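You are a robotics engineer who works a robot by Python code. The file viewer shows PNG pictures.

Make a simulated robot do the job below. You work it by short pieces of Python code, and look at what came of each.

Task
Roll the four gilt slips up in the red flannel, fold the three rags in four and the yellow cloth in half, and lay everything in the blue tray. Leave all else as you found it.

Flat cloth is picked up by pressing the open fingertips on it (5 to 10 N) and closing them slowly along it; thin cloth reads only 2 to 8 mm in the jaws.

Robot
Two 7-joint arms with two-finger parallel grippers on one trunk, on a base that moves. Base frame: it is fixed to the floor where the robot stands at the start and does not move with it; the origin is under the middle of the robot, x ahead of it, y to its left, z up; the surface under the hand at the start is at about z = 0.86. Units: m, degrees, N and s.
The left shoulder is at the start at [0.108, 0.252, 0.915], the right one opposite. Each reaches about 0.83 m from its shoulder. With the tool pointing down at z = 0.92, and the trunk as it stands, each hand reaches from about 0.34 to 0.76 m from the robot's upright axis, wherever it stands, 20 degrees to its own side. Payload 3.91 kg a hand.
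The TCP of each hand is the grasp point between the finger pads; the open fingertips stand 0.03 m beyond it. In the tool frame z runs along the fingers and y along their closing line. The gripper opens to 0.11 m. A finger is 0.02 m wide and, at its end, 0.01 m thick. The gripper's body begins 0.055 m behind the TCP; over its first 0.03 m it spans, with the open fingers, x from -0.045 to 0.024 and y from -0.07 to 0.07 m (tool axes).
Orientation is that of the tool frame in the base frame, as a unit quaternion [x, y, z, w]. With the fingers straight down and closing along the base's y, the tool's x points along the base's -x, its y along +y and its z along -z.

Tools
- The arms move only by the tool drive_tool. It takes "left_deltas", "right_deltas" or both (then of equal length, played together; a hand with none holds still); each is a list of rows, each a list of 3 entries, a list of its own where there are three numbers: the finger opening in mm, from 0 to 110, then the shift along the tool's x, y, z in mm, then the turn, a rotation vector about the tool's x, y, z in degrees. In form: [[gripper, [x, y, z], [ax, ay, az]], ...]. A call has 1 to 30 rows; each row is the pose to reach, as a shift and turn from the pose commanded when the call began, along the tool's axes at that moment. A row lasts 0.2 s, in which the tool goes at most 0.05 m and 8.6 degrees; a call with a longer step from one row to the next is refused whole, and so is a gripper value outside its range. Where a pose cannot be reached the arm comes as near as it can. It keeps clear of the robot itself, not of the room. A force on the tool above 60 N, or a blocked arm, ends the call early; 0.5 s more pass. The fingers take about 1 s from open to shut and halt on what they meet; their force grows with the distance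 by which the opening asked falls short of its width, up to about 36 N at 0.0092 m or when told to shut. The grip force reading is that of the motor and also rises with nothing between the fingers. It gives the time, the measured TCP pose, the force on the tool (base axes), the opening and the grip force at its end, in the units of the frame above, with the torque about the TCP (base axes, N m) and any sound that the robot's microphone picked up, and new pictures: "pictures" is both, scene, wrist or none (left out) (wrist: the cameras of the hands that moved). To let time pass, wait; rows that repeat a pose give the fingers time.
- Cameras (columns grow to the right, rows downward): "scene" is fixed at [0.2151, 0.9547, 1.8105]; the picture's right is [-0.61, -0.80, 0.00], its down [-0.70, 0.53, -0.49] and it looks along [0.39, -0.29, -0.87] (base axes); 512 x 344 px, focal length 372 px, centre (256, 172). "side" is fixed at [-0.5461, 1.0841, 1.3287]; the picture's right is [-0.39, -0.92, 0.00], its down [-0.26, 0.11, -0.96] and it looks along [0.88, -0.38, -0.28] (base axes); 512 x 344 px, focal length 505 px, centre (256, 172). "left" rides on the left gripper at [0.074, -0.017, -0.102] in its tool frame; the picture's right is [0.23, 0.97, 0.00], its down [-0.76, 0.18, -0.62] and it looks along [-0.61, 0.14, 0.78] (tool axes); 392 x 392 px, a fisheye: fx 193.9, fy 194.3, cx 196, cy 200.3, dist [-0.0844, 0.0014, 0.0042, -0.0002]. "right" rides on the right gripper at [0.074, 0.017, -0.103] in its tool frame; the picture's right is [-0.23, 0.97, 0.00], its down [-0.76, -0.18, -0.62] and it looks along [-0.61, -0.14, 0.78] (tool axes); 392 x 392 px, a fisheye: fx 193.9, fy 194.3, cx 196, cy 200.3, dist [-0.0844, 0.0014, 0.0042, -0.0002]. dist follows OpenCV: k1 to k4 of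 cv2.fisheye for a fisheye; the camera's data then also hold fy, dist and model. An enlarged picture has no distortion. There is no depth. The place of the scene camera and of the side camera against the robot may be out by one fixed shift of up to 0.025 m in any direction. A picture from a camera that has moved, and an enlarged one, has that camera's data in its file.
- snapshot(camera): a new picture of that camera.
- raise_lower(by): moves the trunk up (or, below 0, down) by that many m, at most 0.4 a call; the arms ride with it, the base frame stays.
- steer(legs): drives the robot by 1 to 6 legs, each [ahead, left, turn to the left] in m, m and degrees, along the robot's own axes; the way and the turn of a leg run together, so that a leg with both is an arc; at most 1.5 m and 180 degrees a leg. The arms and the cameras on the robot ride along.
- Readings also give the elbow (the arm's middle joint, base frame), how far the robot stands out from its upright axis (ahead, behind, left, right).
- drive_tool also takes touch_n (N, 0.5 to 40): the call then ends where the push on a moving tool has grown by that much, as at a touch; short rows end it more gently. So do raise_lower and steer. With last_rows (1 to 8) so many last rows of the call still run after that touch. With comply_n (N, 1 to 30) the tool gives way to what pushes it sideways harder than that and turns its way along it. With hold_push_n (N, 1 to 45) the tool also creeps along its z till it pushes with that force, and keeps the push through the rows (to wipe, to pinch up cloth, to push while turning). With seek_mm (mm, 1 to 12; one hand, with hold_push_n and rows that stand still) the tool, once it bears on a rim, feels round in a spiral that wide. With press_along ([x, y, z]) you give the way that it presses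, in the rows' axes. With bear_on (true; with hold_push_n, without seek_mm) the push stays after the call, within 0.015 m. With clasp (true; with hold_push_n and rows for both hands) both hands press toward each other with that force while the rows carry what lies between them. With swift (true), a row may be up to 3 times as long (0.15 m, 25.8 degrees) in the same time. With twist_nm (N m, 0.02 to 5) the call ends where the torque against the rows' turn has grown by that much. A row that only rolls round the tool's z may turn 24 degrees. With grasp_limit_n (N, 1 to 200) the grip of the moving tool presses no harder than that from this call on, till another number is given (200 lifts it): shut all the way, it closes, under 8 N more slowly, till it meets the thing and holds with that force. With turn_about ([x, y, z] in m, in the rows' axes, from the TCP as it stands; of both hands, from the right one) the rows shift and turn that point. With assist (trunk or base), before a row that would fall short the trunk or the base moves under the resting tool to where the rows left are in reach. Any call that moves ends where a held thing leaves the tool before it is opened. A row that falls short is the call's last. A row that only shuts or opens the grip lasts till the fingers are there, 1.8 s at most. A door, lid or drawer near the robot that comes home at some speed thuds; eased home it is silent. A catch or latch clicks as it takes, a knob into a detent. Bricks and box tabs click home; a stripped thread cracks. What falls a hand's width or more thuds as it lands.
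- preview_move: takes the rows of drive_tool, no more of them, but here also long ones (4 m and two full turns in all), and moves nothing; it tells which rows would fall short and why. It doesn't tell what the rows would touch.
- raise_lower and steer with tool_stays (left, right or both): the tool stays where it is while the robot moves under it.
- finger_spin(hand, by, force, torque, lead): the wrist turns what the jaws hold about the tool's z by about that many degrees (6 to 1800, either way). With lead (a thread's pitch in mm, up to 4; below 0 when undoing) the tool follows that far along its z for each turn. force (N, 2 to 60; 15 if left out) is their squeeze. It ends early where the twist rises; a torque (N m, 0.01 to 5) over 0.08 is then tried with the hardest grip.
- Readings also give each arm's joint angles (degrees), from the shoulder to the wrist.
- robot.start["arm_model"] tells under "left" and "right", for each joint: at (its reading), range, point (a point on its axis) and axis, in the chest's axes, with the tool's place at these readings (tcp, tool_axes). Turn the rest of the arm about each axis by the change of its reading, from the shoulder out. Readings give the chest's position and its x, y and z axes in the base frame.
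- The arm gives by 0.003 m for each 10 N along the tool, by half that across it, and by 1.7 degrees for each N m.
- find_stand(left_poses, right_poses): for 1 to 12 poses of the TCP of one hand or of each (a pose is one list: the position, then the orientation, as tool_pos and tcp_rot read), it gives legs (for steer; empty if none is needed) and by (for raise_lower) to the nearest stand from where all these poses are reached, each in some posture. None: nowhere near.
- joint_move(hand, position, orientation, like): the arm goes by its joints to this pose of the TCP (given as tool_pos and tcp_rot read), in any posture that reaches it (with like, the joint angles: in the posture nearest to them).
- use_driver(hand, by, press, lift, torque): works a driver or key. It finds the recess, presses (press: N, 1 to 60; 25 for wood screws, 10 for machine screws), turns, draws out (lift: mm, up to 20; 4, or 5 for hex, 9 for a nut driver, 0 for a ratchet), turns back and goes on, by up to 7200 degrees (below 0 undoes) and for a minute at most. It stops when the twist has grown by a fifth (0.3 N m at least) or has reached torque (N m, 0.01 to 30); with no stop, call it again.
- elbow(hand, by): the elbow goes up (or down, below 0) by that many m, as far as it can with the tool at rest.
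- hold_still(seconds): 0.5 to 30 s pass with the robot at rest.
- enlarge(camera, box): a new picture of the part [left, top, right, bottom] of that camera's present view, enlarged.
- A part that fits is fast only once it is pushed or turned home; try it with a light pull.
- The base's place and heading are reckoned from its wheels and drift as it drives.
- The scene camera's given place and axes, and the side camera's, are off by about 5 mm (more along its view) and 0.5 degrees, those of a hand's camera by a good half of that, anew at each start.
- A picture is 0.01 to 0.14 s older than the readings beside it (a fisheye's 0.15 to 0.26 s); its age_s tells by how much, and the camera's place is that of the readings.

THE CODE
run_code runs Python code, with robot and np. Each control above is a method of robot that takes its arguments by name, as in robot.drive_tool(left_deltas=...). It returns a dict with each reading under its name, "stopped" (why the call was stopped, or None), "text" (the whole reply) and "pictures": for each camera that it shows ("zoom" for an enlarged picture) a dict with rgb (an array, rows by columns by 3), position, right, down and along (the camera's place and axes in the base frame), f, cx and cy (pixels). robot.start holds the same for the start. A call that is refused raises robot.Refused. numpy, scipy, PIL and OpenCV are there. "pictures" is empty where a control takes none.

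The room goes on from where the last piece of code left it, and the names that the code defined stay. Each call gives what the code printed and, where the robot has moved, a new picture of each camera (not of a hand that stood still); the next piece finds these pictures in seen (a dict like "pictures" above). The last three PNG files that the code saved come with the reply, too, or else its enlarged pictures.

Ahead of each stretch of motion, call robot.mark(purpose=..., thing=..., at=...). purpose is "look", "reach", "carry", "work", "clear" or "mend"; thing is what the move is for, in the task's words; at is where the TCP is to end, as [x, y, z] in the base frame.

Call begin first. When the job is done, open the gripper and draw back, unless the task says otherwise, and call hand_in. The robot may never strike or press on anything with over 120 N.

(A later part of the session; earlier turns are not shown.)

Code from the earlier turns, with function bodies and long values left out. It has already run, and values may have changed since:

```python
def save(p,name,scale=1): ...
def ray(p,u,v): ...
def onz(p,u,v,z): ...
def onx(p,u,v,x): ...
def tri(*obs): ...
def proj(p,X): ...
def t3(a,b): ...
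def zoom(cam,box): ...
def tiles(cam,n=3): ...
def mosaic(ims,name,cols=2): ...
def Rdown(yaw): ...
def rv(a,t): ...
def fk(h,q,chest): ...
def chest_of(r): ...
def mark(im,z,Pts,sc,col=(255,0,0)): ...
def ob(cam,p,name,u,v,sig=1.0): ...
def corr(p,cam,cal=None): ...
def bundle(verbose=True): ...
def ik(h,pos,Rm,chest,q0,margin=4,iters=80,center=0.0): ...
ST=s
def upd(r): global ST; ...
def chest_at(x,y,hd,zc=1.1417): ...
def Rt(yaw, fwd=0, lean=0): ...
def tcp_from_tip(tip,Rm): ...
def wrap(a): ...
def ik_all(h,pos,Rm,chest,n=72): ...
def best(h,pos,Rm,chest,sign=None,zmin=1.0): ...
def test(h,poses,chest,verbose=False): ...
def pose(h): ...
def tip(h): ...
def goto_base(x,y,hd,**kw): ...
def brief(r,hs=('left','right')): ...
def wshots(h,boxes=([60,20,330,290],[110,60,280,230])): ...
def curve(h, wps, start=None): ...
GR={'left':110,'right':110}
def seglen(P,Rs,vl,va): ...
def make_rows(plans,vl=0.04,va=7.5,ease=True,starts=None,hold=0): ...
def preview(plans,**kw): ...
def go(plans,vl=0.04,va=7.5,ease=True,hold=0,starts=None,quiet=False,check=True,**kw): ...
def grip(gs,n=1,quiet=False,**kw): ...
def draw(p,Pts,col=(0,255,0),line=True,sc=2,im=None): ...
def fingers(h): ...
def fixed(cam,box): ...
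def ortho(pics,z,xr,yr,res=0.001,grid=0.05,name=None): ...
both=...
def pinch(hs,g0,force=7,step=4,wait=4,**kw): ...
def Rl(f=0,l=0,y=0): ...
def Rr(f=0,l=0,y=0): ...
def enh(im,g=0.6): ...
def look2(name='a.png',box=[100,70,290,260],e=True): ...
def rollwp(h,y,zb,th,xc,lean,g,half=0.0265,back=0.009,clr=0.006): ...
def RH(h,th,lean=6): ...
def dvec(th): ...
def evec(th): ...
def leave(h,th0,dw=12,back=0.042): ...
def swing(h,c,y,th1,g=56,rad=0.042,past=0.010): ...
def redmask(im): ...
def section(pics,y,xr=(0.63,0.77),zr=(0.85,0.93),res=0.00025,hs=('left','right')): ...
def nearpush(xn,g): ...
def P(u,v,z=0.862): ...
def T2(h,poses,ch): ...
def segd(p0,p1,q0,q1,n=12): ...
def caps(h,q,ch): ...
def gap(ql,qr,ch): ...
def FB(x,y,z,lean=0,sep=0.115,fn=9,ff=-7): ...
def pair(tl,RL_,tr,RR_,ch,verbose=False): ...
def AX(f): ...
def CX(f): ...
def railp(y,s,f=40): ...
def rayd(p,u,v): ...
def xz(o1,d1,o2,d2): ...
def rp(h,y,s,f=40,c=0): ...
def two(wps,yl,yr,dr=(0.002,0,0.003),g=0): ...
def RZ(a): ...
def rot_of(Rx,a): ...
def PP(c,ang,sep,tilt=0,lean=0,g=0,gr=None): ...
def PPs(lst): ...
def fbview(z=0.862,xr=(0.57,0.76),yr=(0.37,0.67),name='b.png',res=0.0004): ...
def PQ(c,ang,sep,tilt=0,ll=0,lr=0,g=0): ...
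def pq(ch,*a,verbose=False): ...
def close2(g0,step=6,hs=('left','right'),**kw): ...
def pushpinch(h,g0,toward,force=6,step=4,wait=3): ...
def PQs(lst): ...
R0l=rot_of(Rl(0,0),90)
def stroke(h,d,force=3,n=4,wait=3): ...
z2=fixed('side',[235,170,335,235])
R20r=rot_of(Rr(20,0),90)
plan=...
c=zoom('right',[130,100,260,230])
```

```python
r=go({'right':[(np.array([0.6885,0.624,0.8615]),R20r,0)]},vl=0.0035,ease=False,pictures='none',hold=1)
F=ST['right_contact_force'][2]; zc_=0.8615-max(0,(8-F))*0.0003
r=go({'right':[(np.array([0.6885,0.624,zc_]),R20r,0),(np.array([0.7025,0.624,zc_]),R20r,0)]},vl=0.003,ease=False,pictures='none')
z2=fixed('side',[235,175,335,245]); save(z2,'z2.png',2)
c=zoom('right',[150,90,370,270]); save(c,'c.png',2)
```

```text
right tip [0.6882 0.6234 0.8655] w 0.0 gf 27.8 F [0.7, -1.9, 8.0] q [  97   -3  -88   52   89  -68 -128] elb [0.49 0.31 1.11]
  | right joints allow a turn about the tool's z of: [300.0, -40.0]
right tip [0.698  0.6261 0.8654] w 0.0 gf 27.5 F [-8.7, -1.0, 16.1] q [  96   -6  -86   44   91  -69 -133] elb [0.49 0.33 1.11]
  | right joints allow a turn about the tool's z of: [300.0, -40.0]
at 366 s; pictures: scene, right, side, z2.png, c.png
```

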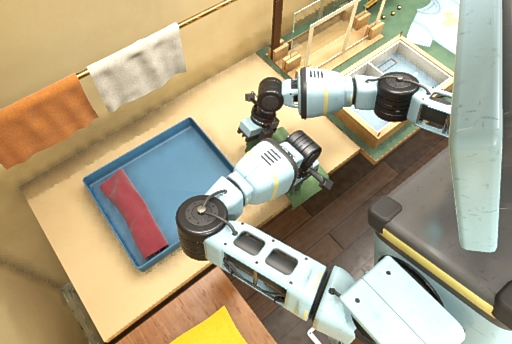

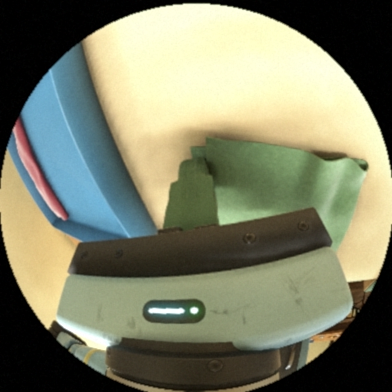

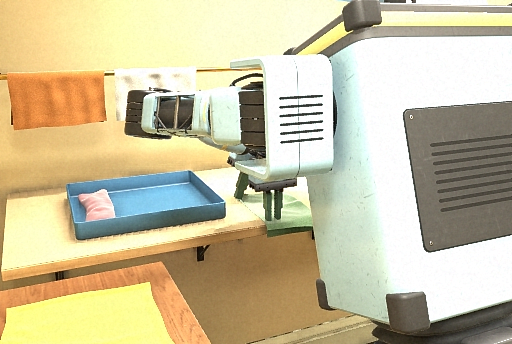

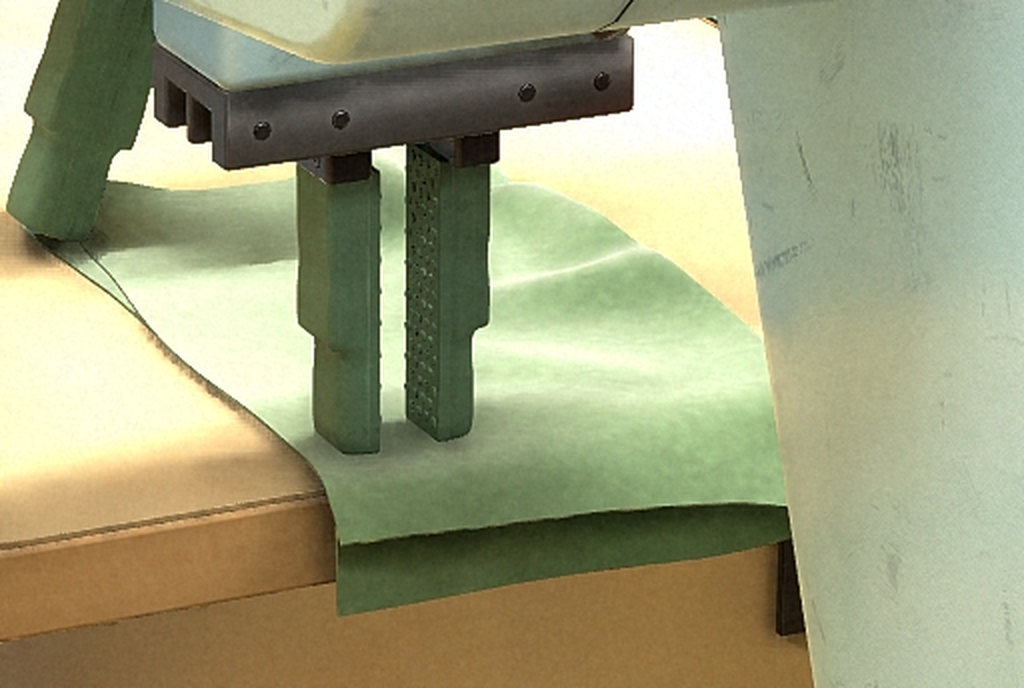

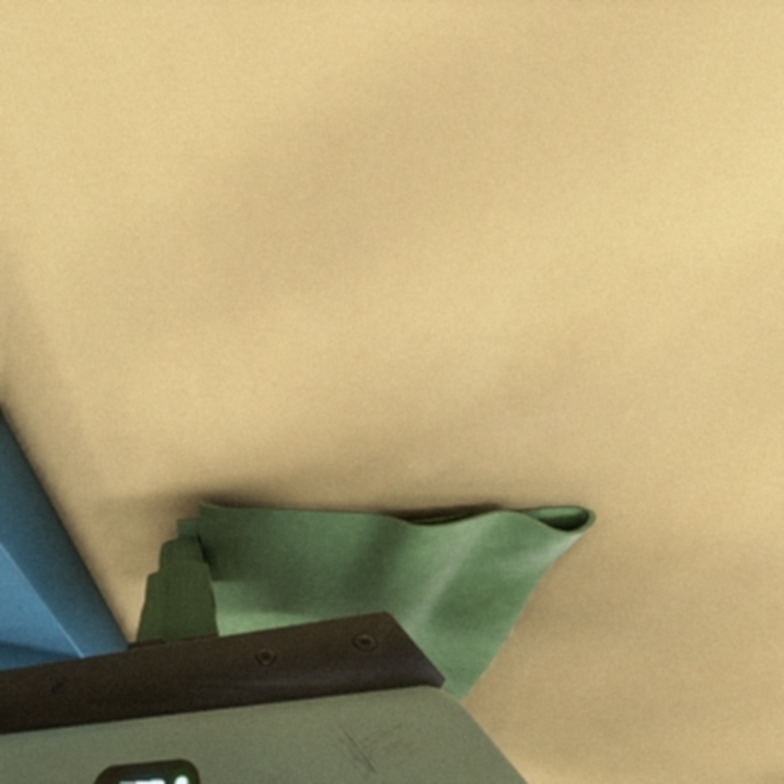

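```python
a=zoom('left',[190,80,280,180]); save(a,'a.png',2)
z1=fixed('scene',[275,170,335,220]); save(z1,'z1.png',2)
o=ortho([c],0.8625,(0.66,0.74),(0.46,0.66),0.0002,0.01,'o.png')
```

```text
at 366 s; pictures: a.png, z1.png, o.png
```

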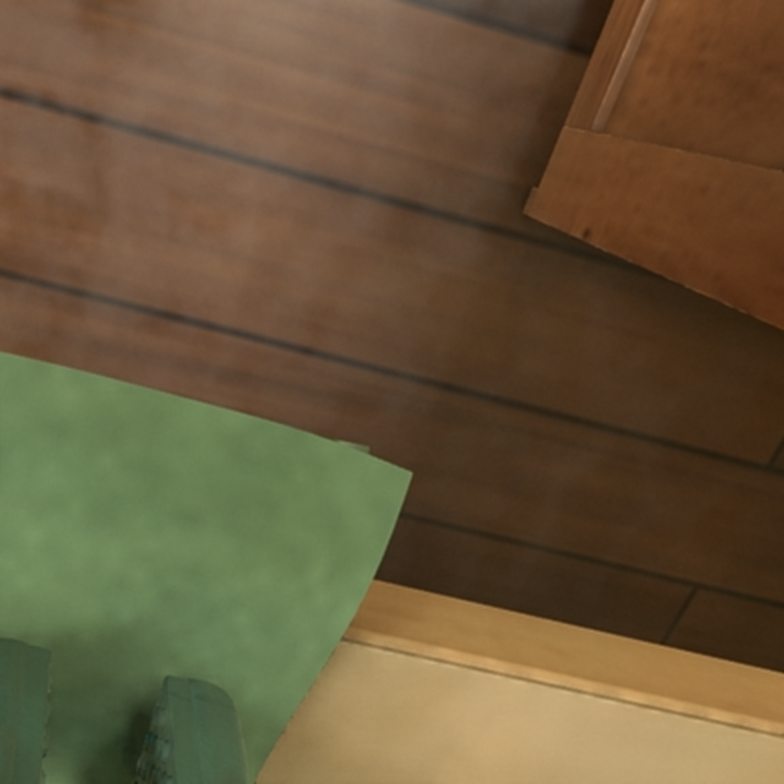

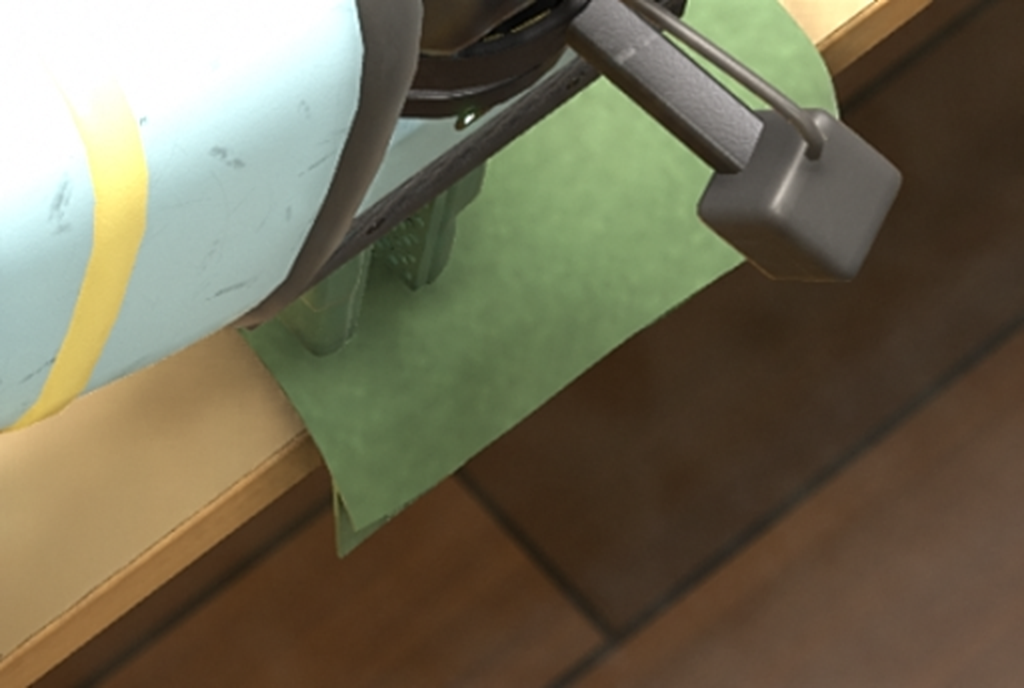

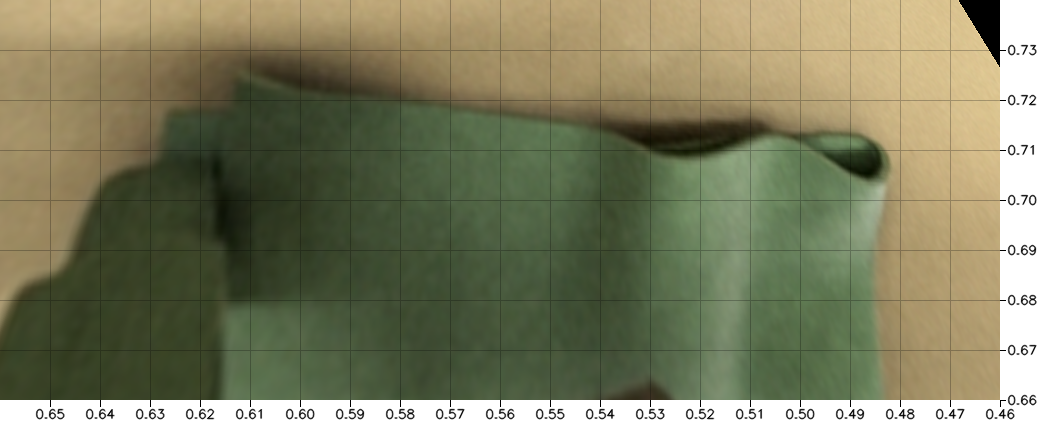

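```python
print('top',tri((z1,354/2,530/2),(z2,338/2,543/2)),tri((a,413/2,472/2),(z2,338/2,543/2)))
print('low',tri((z1,340/2,558/2),(z2,338/2,614/2)),tri((a,369/2,447/2),(z2,338/2,614/2)))
print('edge',tri((z1,308/2,430/2),(z2,325/2,490/2)),tri((a,345/2,638/2),(z2,325/2,490/2)))
```

```text
top (array([0.4814, 0.6334, 0.8516]), [0.0005, 0.0005]) (array([0.4822, 0.6311, 0.8497]), [0.0024, 0.0024])
low (array([0.4836, 0.6325, 0.8318]), [0.0002, 0.0002]) (array([0.4847, 0.63  , 0.83  ]), [0.0021, 0.0021])
edge (array([0.5026, 0.6278, 0.8564]), [0.0, 0.0]) (array([0.5023, 0.6273, 0.8561]), [0.0007, 0.0007])
at 366 s; pictures: none, as the robot has not moved
```

```python
print(ST['left_contact_force'])
tl,tr=tip('left'),tip('right')
robot.mark(purpose='reach',thing='green rag',at=[0.596,0.604,0.89])
pl_=PQs([((0.603,0.585,0.905),160,0.17,4,3,-2,30),((0.598,0.56,0.915),120,0.13,0,6,-6,46),((0.596,0.553,0.90),90,0.102,0,6,-6,52)])
plan={'left':[(tl+np.array([0,0,0.018]),R0l,16)]+pl_['left'],'right':[(tr+np.array([-0.002,-0.003,0.018]),R20r,4)]+pl_['right']}
r=go(plan,vl=0.02,va=7,pictures='none')
both(0.861,(0.45,0.75),'b.png',0.0005,(0.50,0.68),(0.43,0.61))
z2=fixed('side',[235,175,335,245]); save(z2,'z2.png',2)
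```

```text
[2.0, 0.6, 2.9]
left tip [0.5968 0.6043 0.8982] w 51.8 gf 0.1 F [0.1, 0.4, 0.9] q [ 109   28 -100  100   89  -74  -19] elb [0.47 0.9  1.17]
right tip [0.6005 0.5011 0.8942] w 51.8 gf 0.0 F [0.0, 0.2, 0.0] q [103  19 -94  93  83 -79 -14] elb [0.49 0.19 1.15]
  | left joints allow a turn about the tool's z of: [150.0, -190.0]
  | right joints allow a turn about the tool's z of: [190.0, -150.0]
at 369 s; pictures: scene, right, left, side, b.png, z2.png
```

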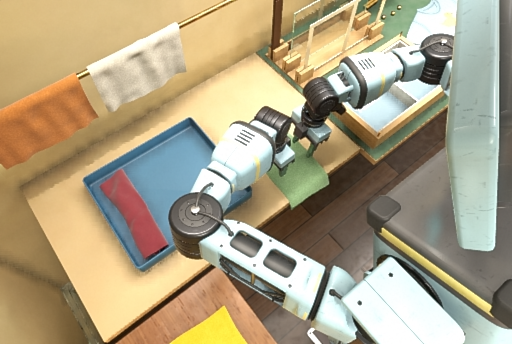

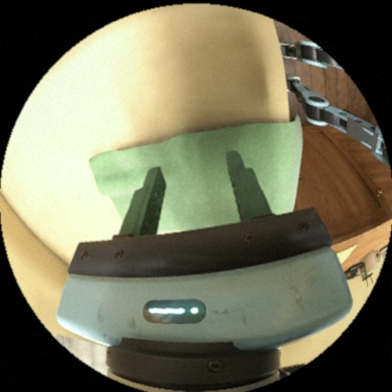

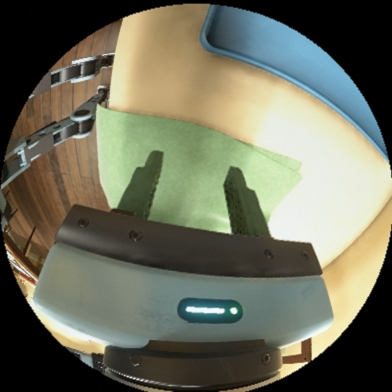

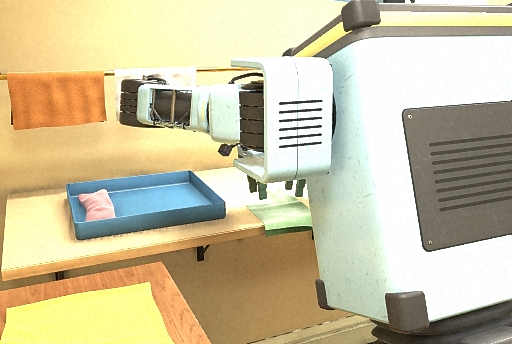

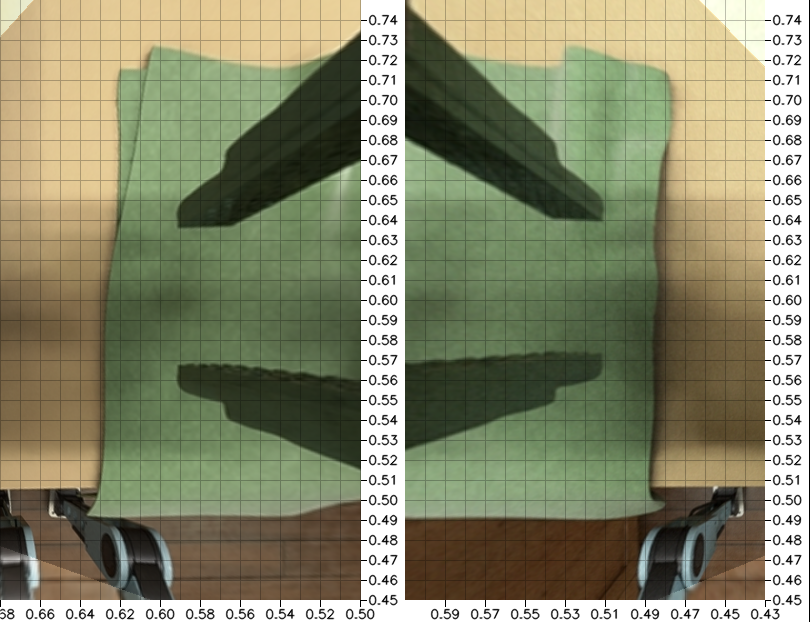

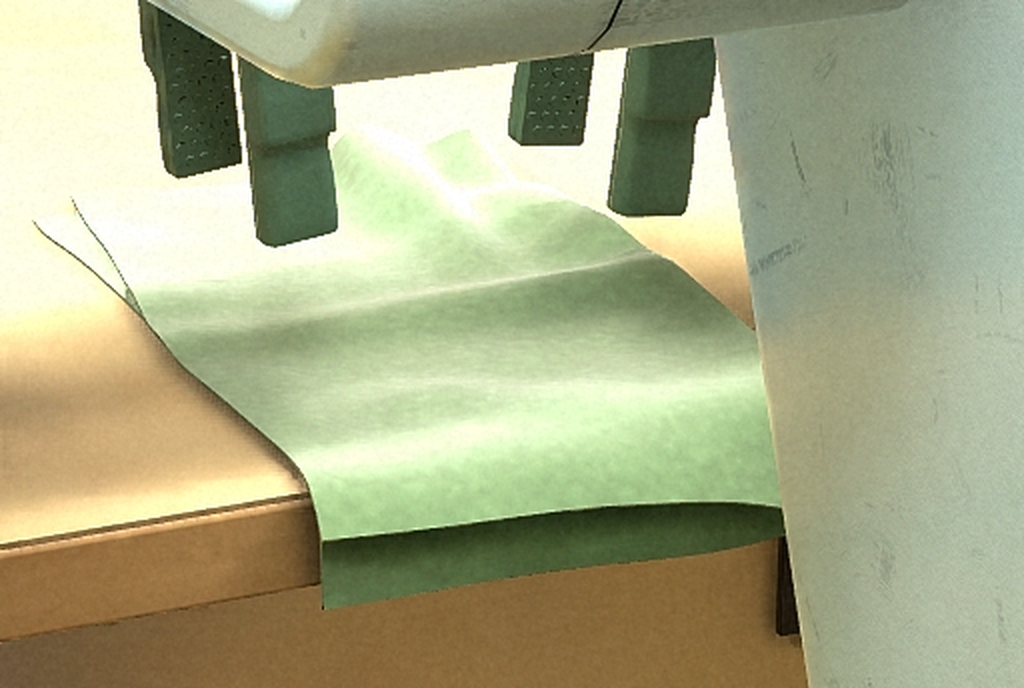

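```python
r=go({'left':[(np.array([0.599,0.607,0.868]),Rl(0,6),52),(np.array([0.599,0.607,0.857]),Rl(0,6),52)],'right':[(np.array([0.598,0.503,0.872]),Rr(0,-6),52),(np.array([0.598,0.503,0.861]),Rr(0,-6),52)]},vl=0.007,pictures='none',hold=1)
```

```text
left tip [0.5987 0.607  0.8591] w 51.8 gf 0.2 F [-0.1, 1.4, 4.6] q [ 106   28 -103   97   86  -70  -20] elb [0.47 0.9  1.16]
right tip [0.5976 0.5027 0.8629] w 51.4 gf 0.0 F [0.7, -0.6, 3.4] q [101  18 -96  92  82 -76 -16] elb [0.49 0.19 1.13]
  | left joints allow a turn about the tool's z of: [150.0, -190.0]
  | right joints allow a turn about the tool's z of: [190.0, -150.0]
at 371 s; pictures: scene, right, left, side
```

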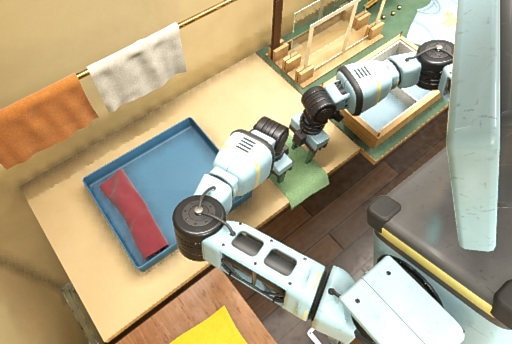

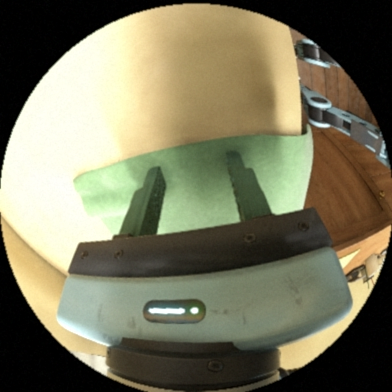

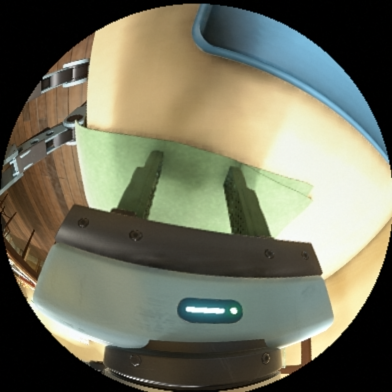

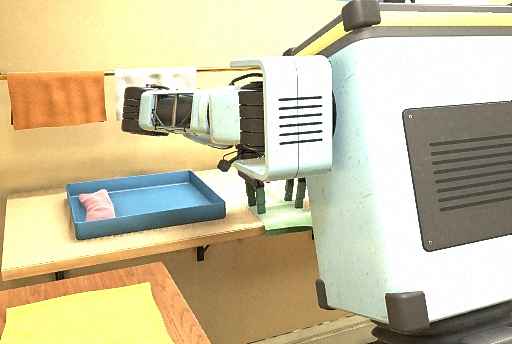

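```python
r=pinch(['left','right'],52,force=9,step=3.5,wait=5)
look2('a.png',[110,90,280,260],False)
both(0.861,(0.45,0.75),'b.png',0.0005,(0.50,0.68),(0.43,0.61))
z2=fixed('side',[235,175,335,245]); save(z2,'z2.png',2)
```

```text
left tip [0.5981 0.6063 0.8596] w 3.7 gf 36.2 F [-1.4, 0.1, 9.1] q [ 106   28 -102   98   85  -70  -20] elb [0.47 0.9  1.16]
right tip [0.5975 0.5033 0.8627] w 2.2 gf 35.7 F [-1.1, -0.2, 8.1] q [100  18 -95  91  81 -76 -16] elb [0.49 0.2  1.13]
  | left joints allow a turn about the tool's z of: [150.0, -190.0]
  | right joints allow a turn about the tool's z of: [190.0, -150.0]
at 383 s; pictures: scene, right, left, side, a.png, b.png, z2.png
```

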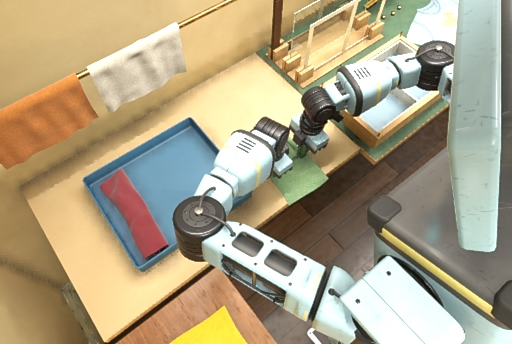

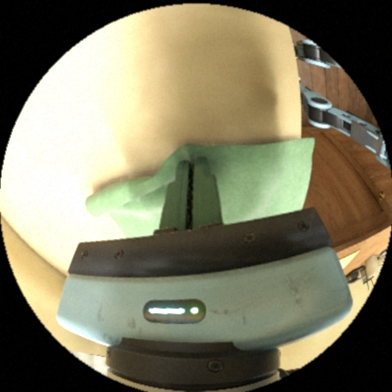

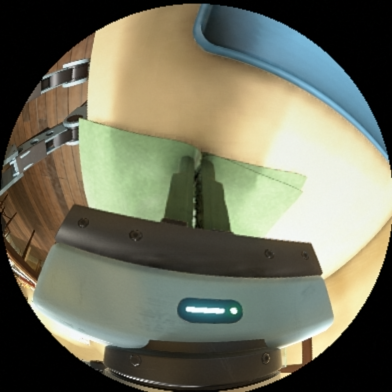

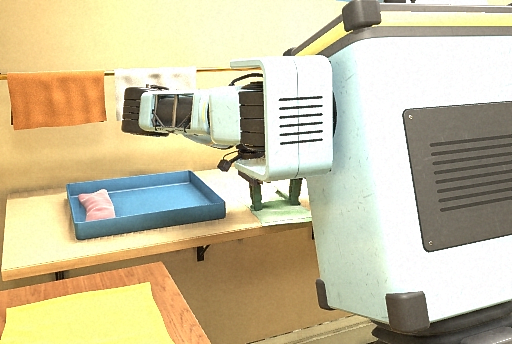

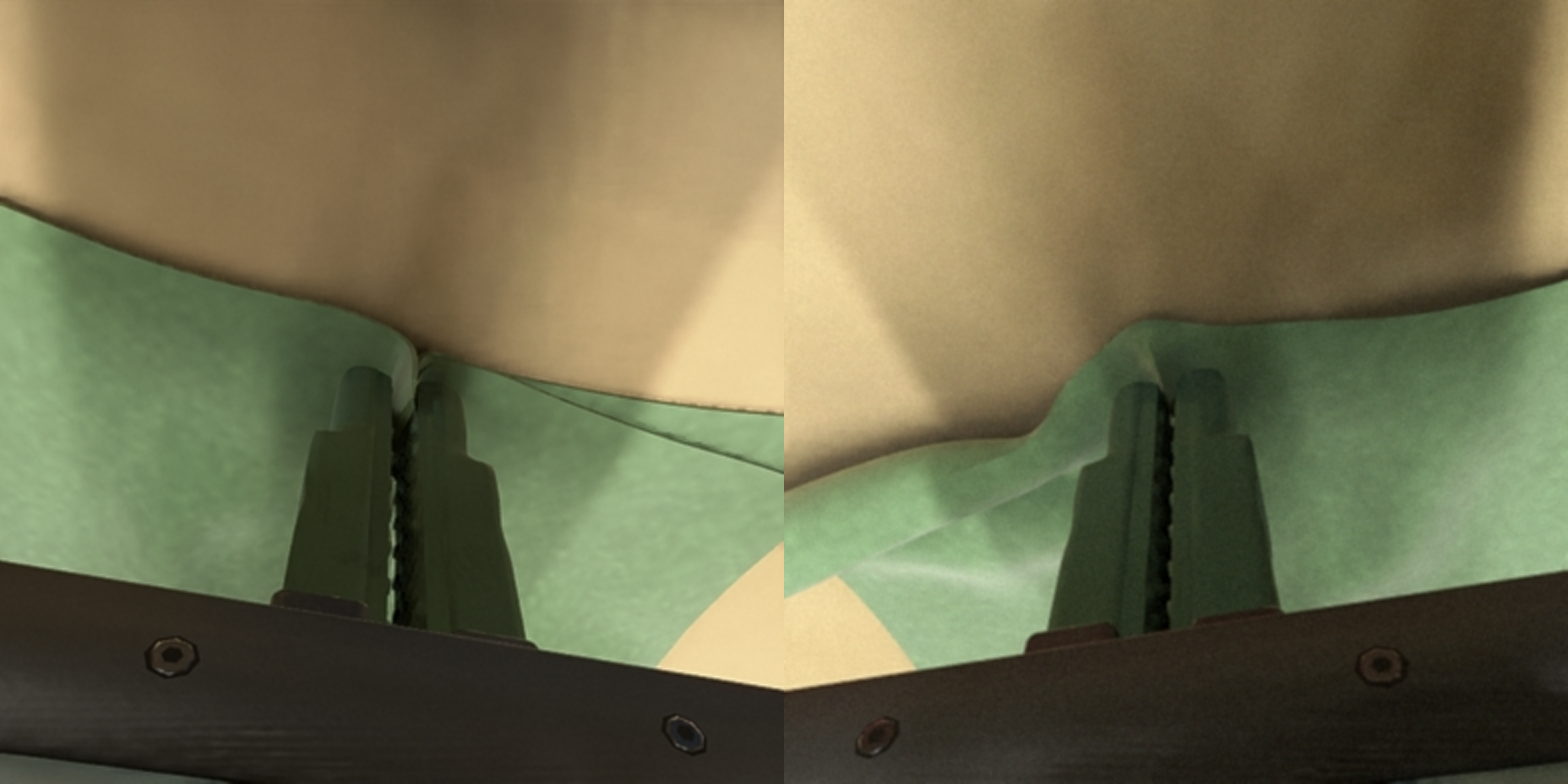

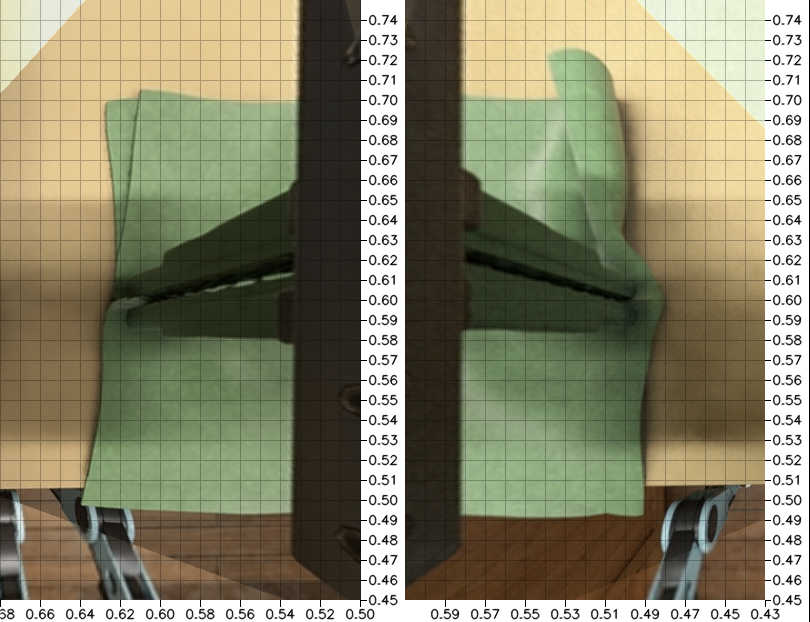

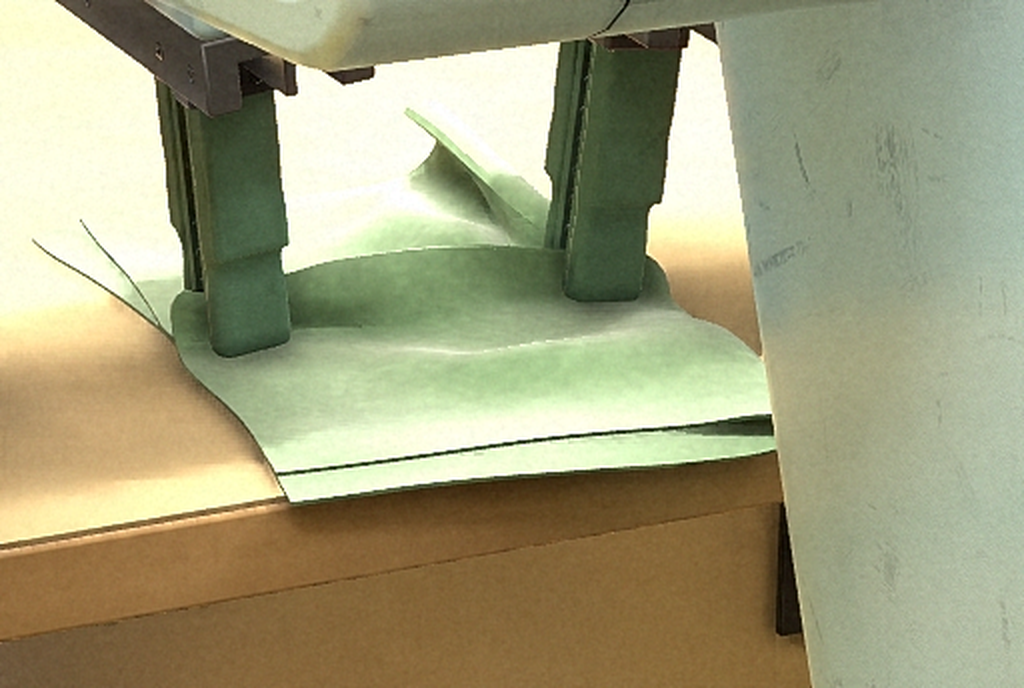

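```python
robot.mark(purpose='mend',thing='green rag',at=[0.598,0.486,0.892])
rows=[[float(g),[0,0,0],[0,0,0]] for g in (12,24,36,46)]
r=robot.drive_tool(right_deltas=rows); upd(r); GR['right']=46; brief(r,['right'])
r=go({'right':[(np.array([0.598,0.501,0.880]),Rr(0,-6),46)]},vl=0.008,pictures='none')
both(0.861,(0.45,0.75),'b.png',0.0005,(0.50,0.68),(0.43,0.61))
z2=fixed('side',[235,175,335,245]); save(z2,'z2.png',2)
c=zoom('right',[80,100,320,240]); save(c,'c.png',2)
```

```text
right tip [0.5984 0.5035 0.8629] w 45.9 gf 0.1 F [0.2, 1.1, 1.5] q [100  18 -95  91  81 -76 -16] elb [0.49 0.19 1.13]
  | right joints allow a turn about the tool's z of: [190.0, -150.0]
right tip [0.5975 0.5009 0.8752] w 45.9 gf 0.1 F [0.2, 0.2, -0.3] q [101  18 -94  92  82 -77 -16] elb [0.49 0.19 1.13]
  | right joints allow a turn about the tool's z of: [190.0, -150.0]
at 388 s; pictures: scene, right, side, b.png, z2.png, c.png
```

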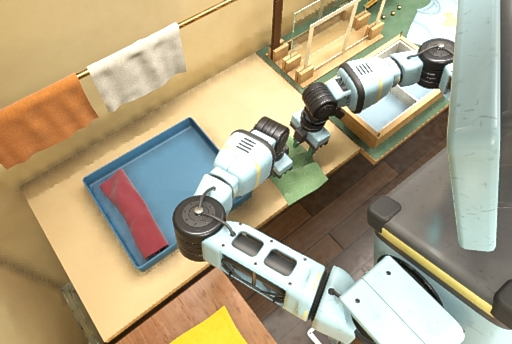

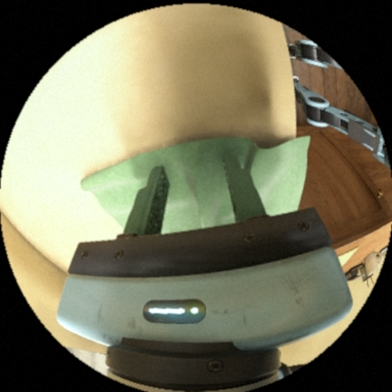

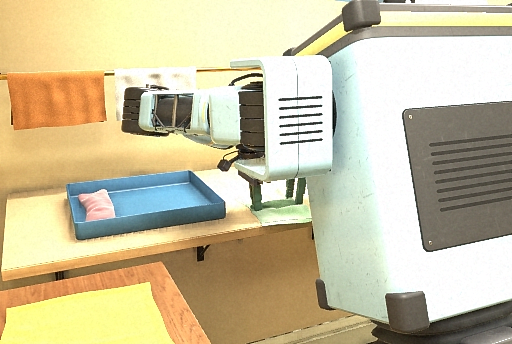

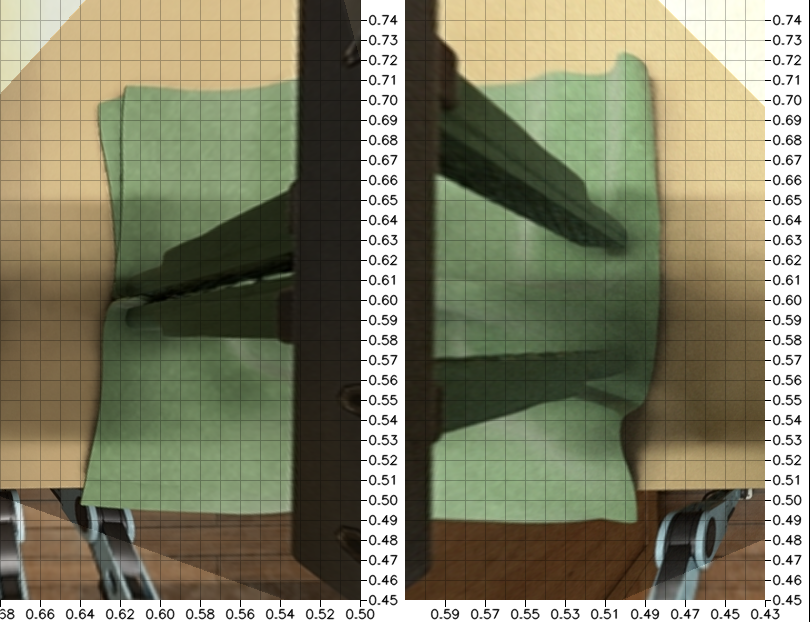

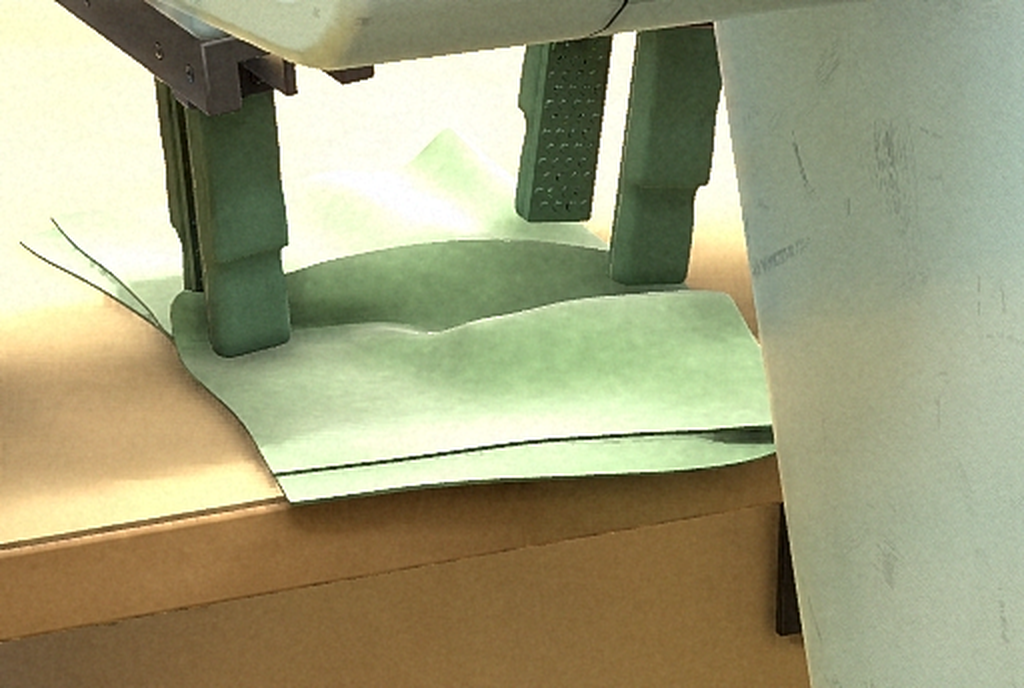

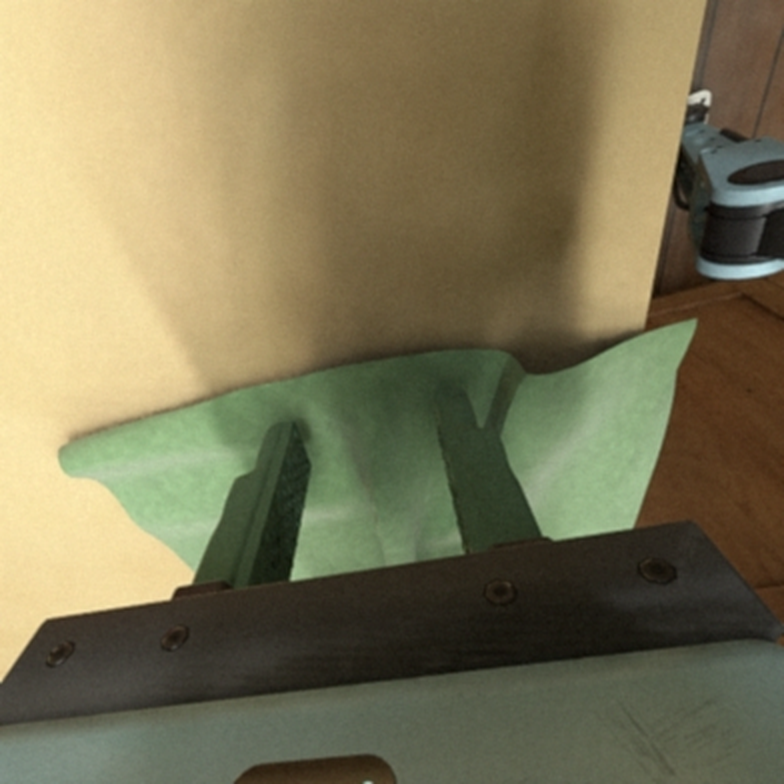

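```python
r=go({'right':[(np.array([0.599,0.490,0.879]),Rr(0,-4),56),(np.array([0.599,0.4875,0.868]),Rr(0,-4),56),(np.array([0.599,0.4875,0.859]),Rr(0,-4),56)]},vl=0.006,pictures='none',hold=1)
r=pinch(['right'],56,force=12,step=4,wait=5)
both(0.861,(0.45,0.75),'b.png',0.0005,(0.50,0.68),(0.43,0.61))
z2=fixed('side',[235,175,335,245]); save(z2,'z2.png',2)
c=zoom('right',[100,100,300,240]); save(c,'c.png',2)
```

```text
right tip [0.5991 0.4868 0.8613] w 55.9 gf 0.1 F [0.0, -1.1, 5.6] q [100  19 -95  92  81 -78 -16] elb [0.49 0.19 1.13]
  | right joints allow a turn about the tool's z of: [190.0, -150.0]
right tip [0.599  0.4884 0.8614] w 5.6 gf 5.3 F [-1.0, -1.2, 11.8] q [100  19 -95  91  81 -78 -16] elb [0.49 0.19 1.13]
  | right joints allow a turn about the tool's z of: [190.0, -150.0]
at 401 s; pictures: scene, right, side, b.png, z2.png, c.png
```

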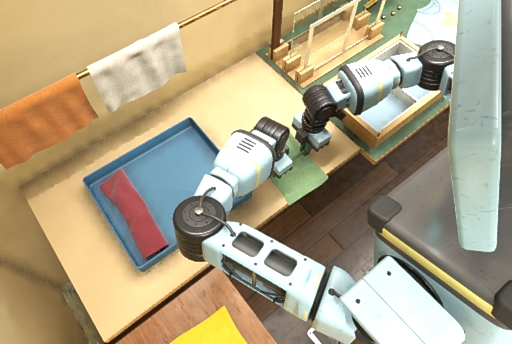

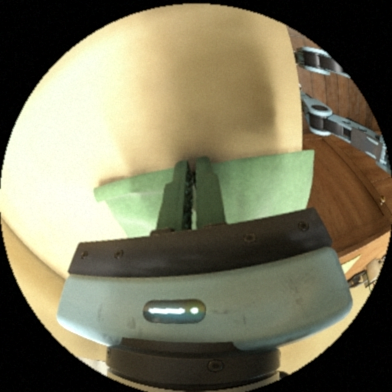

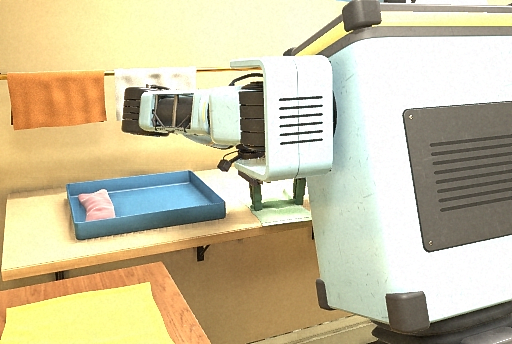

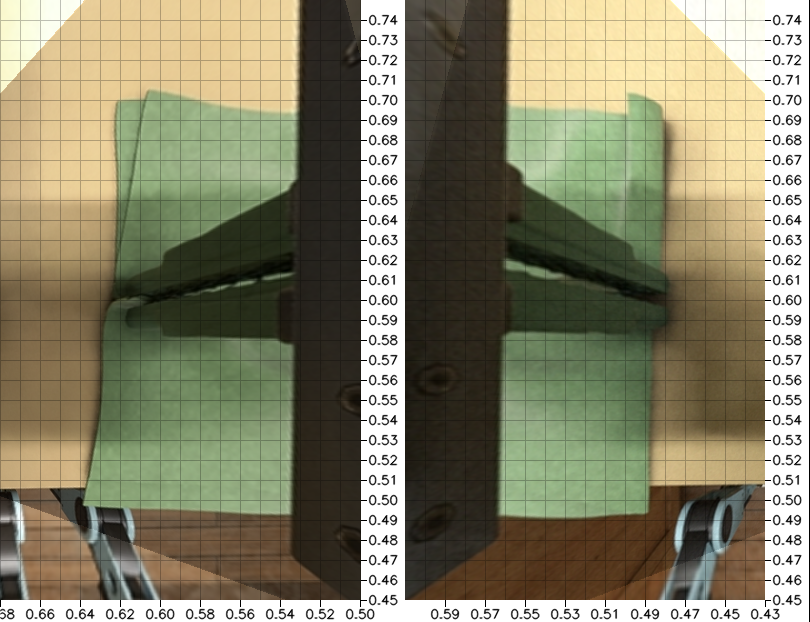

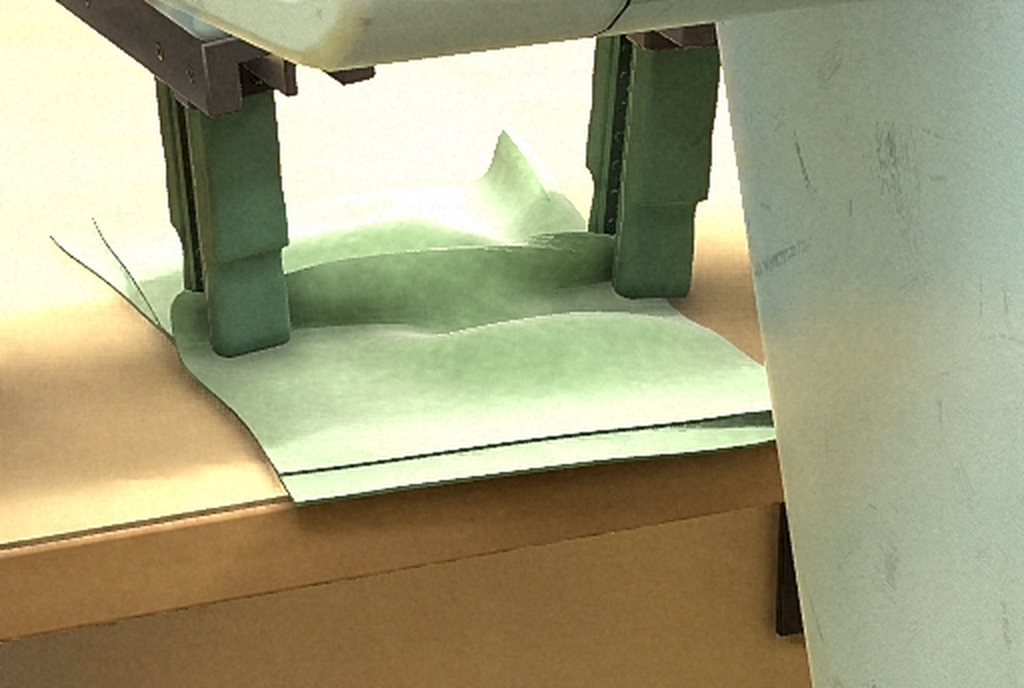

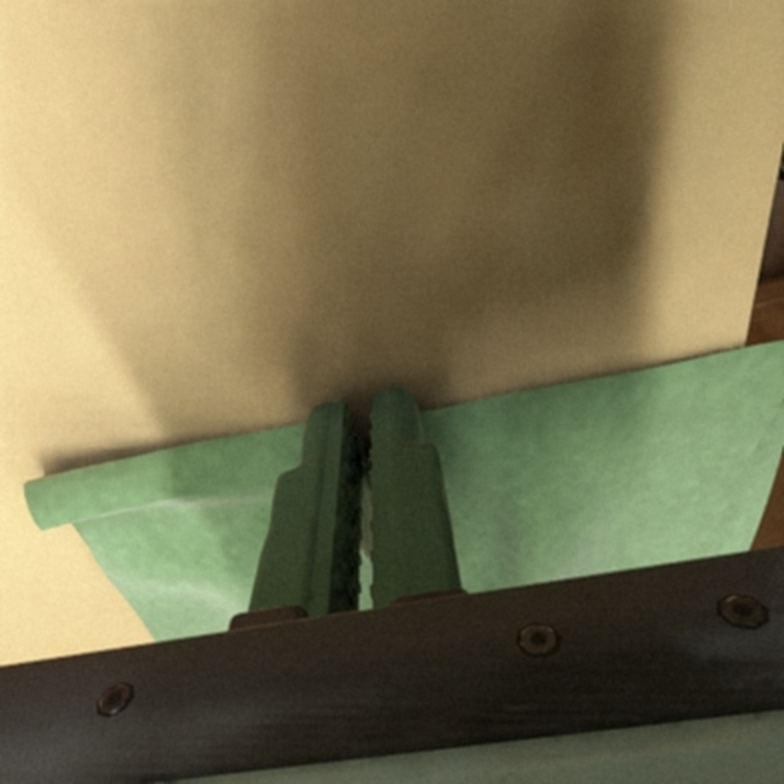

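```python
robot.mark(purpose='work',thing='green rag',at=[0.6,0.606,1.05])
tl,tr=tip('left'),tip('right')
r=go({'left':[(tl+np.array([0,0,0.012]),Rl(0,6),0),(tl+np.array([0,0,0.06]),Rl(0,6),0)],'right':[(tr+np.array([0,0,0.014]),Rr(0,-4),0),(tr+np.array([0,0,0.064]),Rr(0,-4),0)]},vl=0.009,pictures='none')
look2('a.png',[90,80,300,260],False)
z2=fixed('side',[235,165,335,235]); save(z2,'z2.png',2)
```

```text
left tip [0.599  0.6065 0.9169] w 3.7 gf 36.2 F [0.1, -0.5, 0.7] q [110  29 -98 100  90 -76 -19] elb [0.47 0.91 1.18]
right tip [0.5995 0.4875 0.9192] w 5.2 gf 3.7 F [-0.2, 1.0, -0.3] q [105  20 -91  94  85 -84 -15] elb [0.49 0.18 1.16]
  | left joints allow a turn about the tool's z of: [150.0, -190.0]
  | right joints allow a turn about the tool's z of: [190.0, -150.0]
at 403 s; pictures: scene, right, left, side, a.png, z2.png
```

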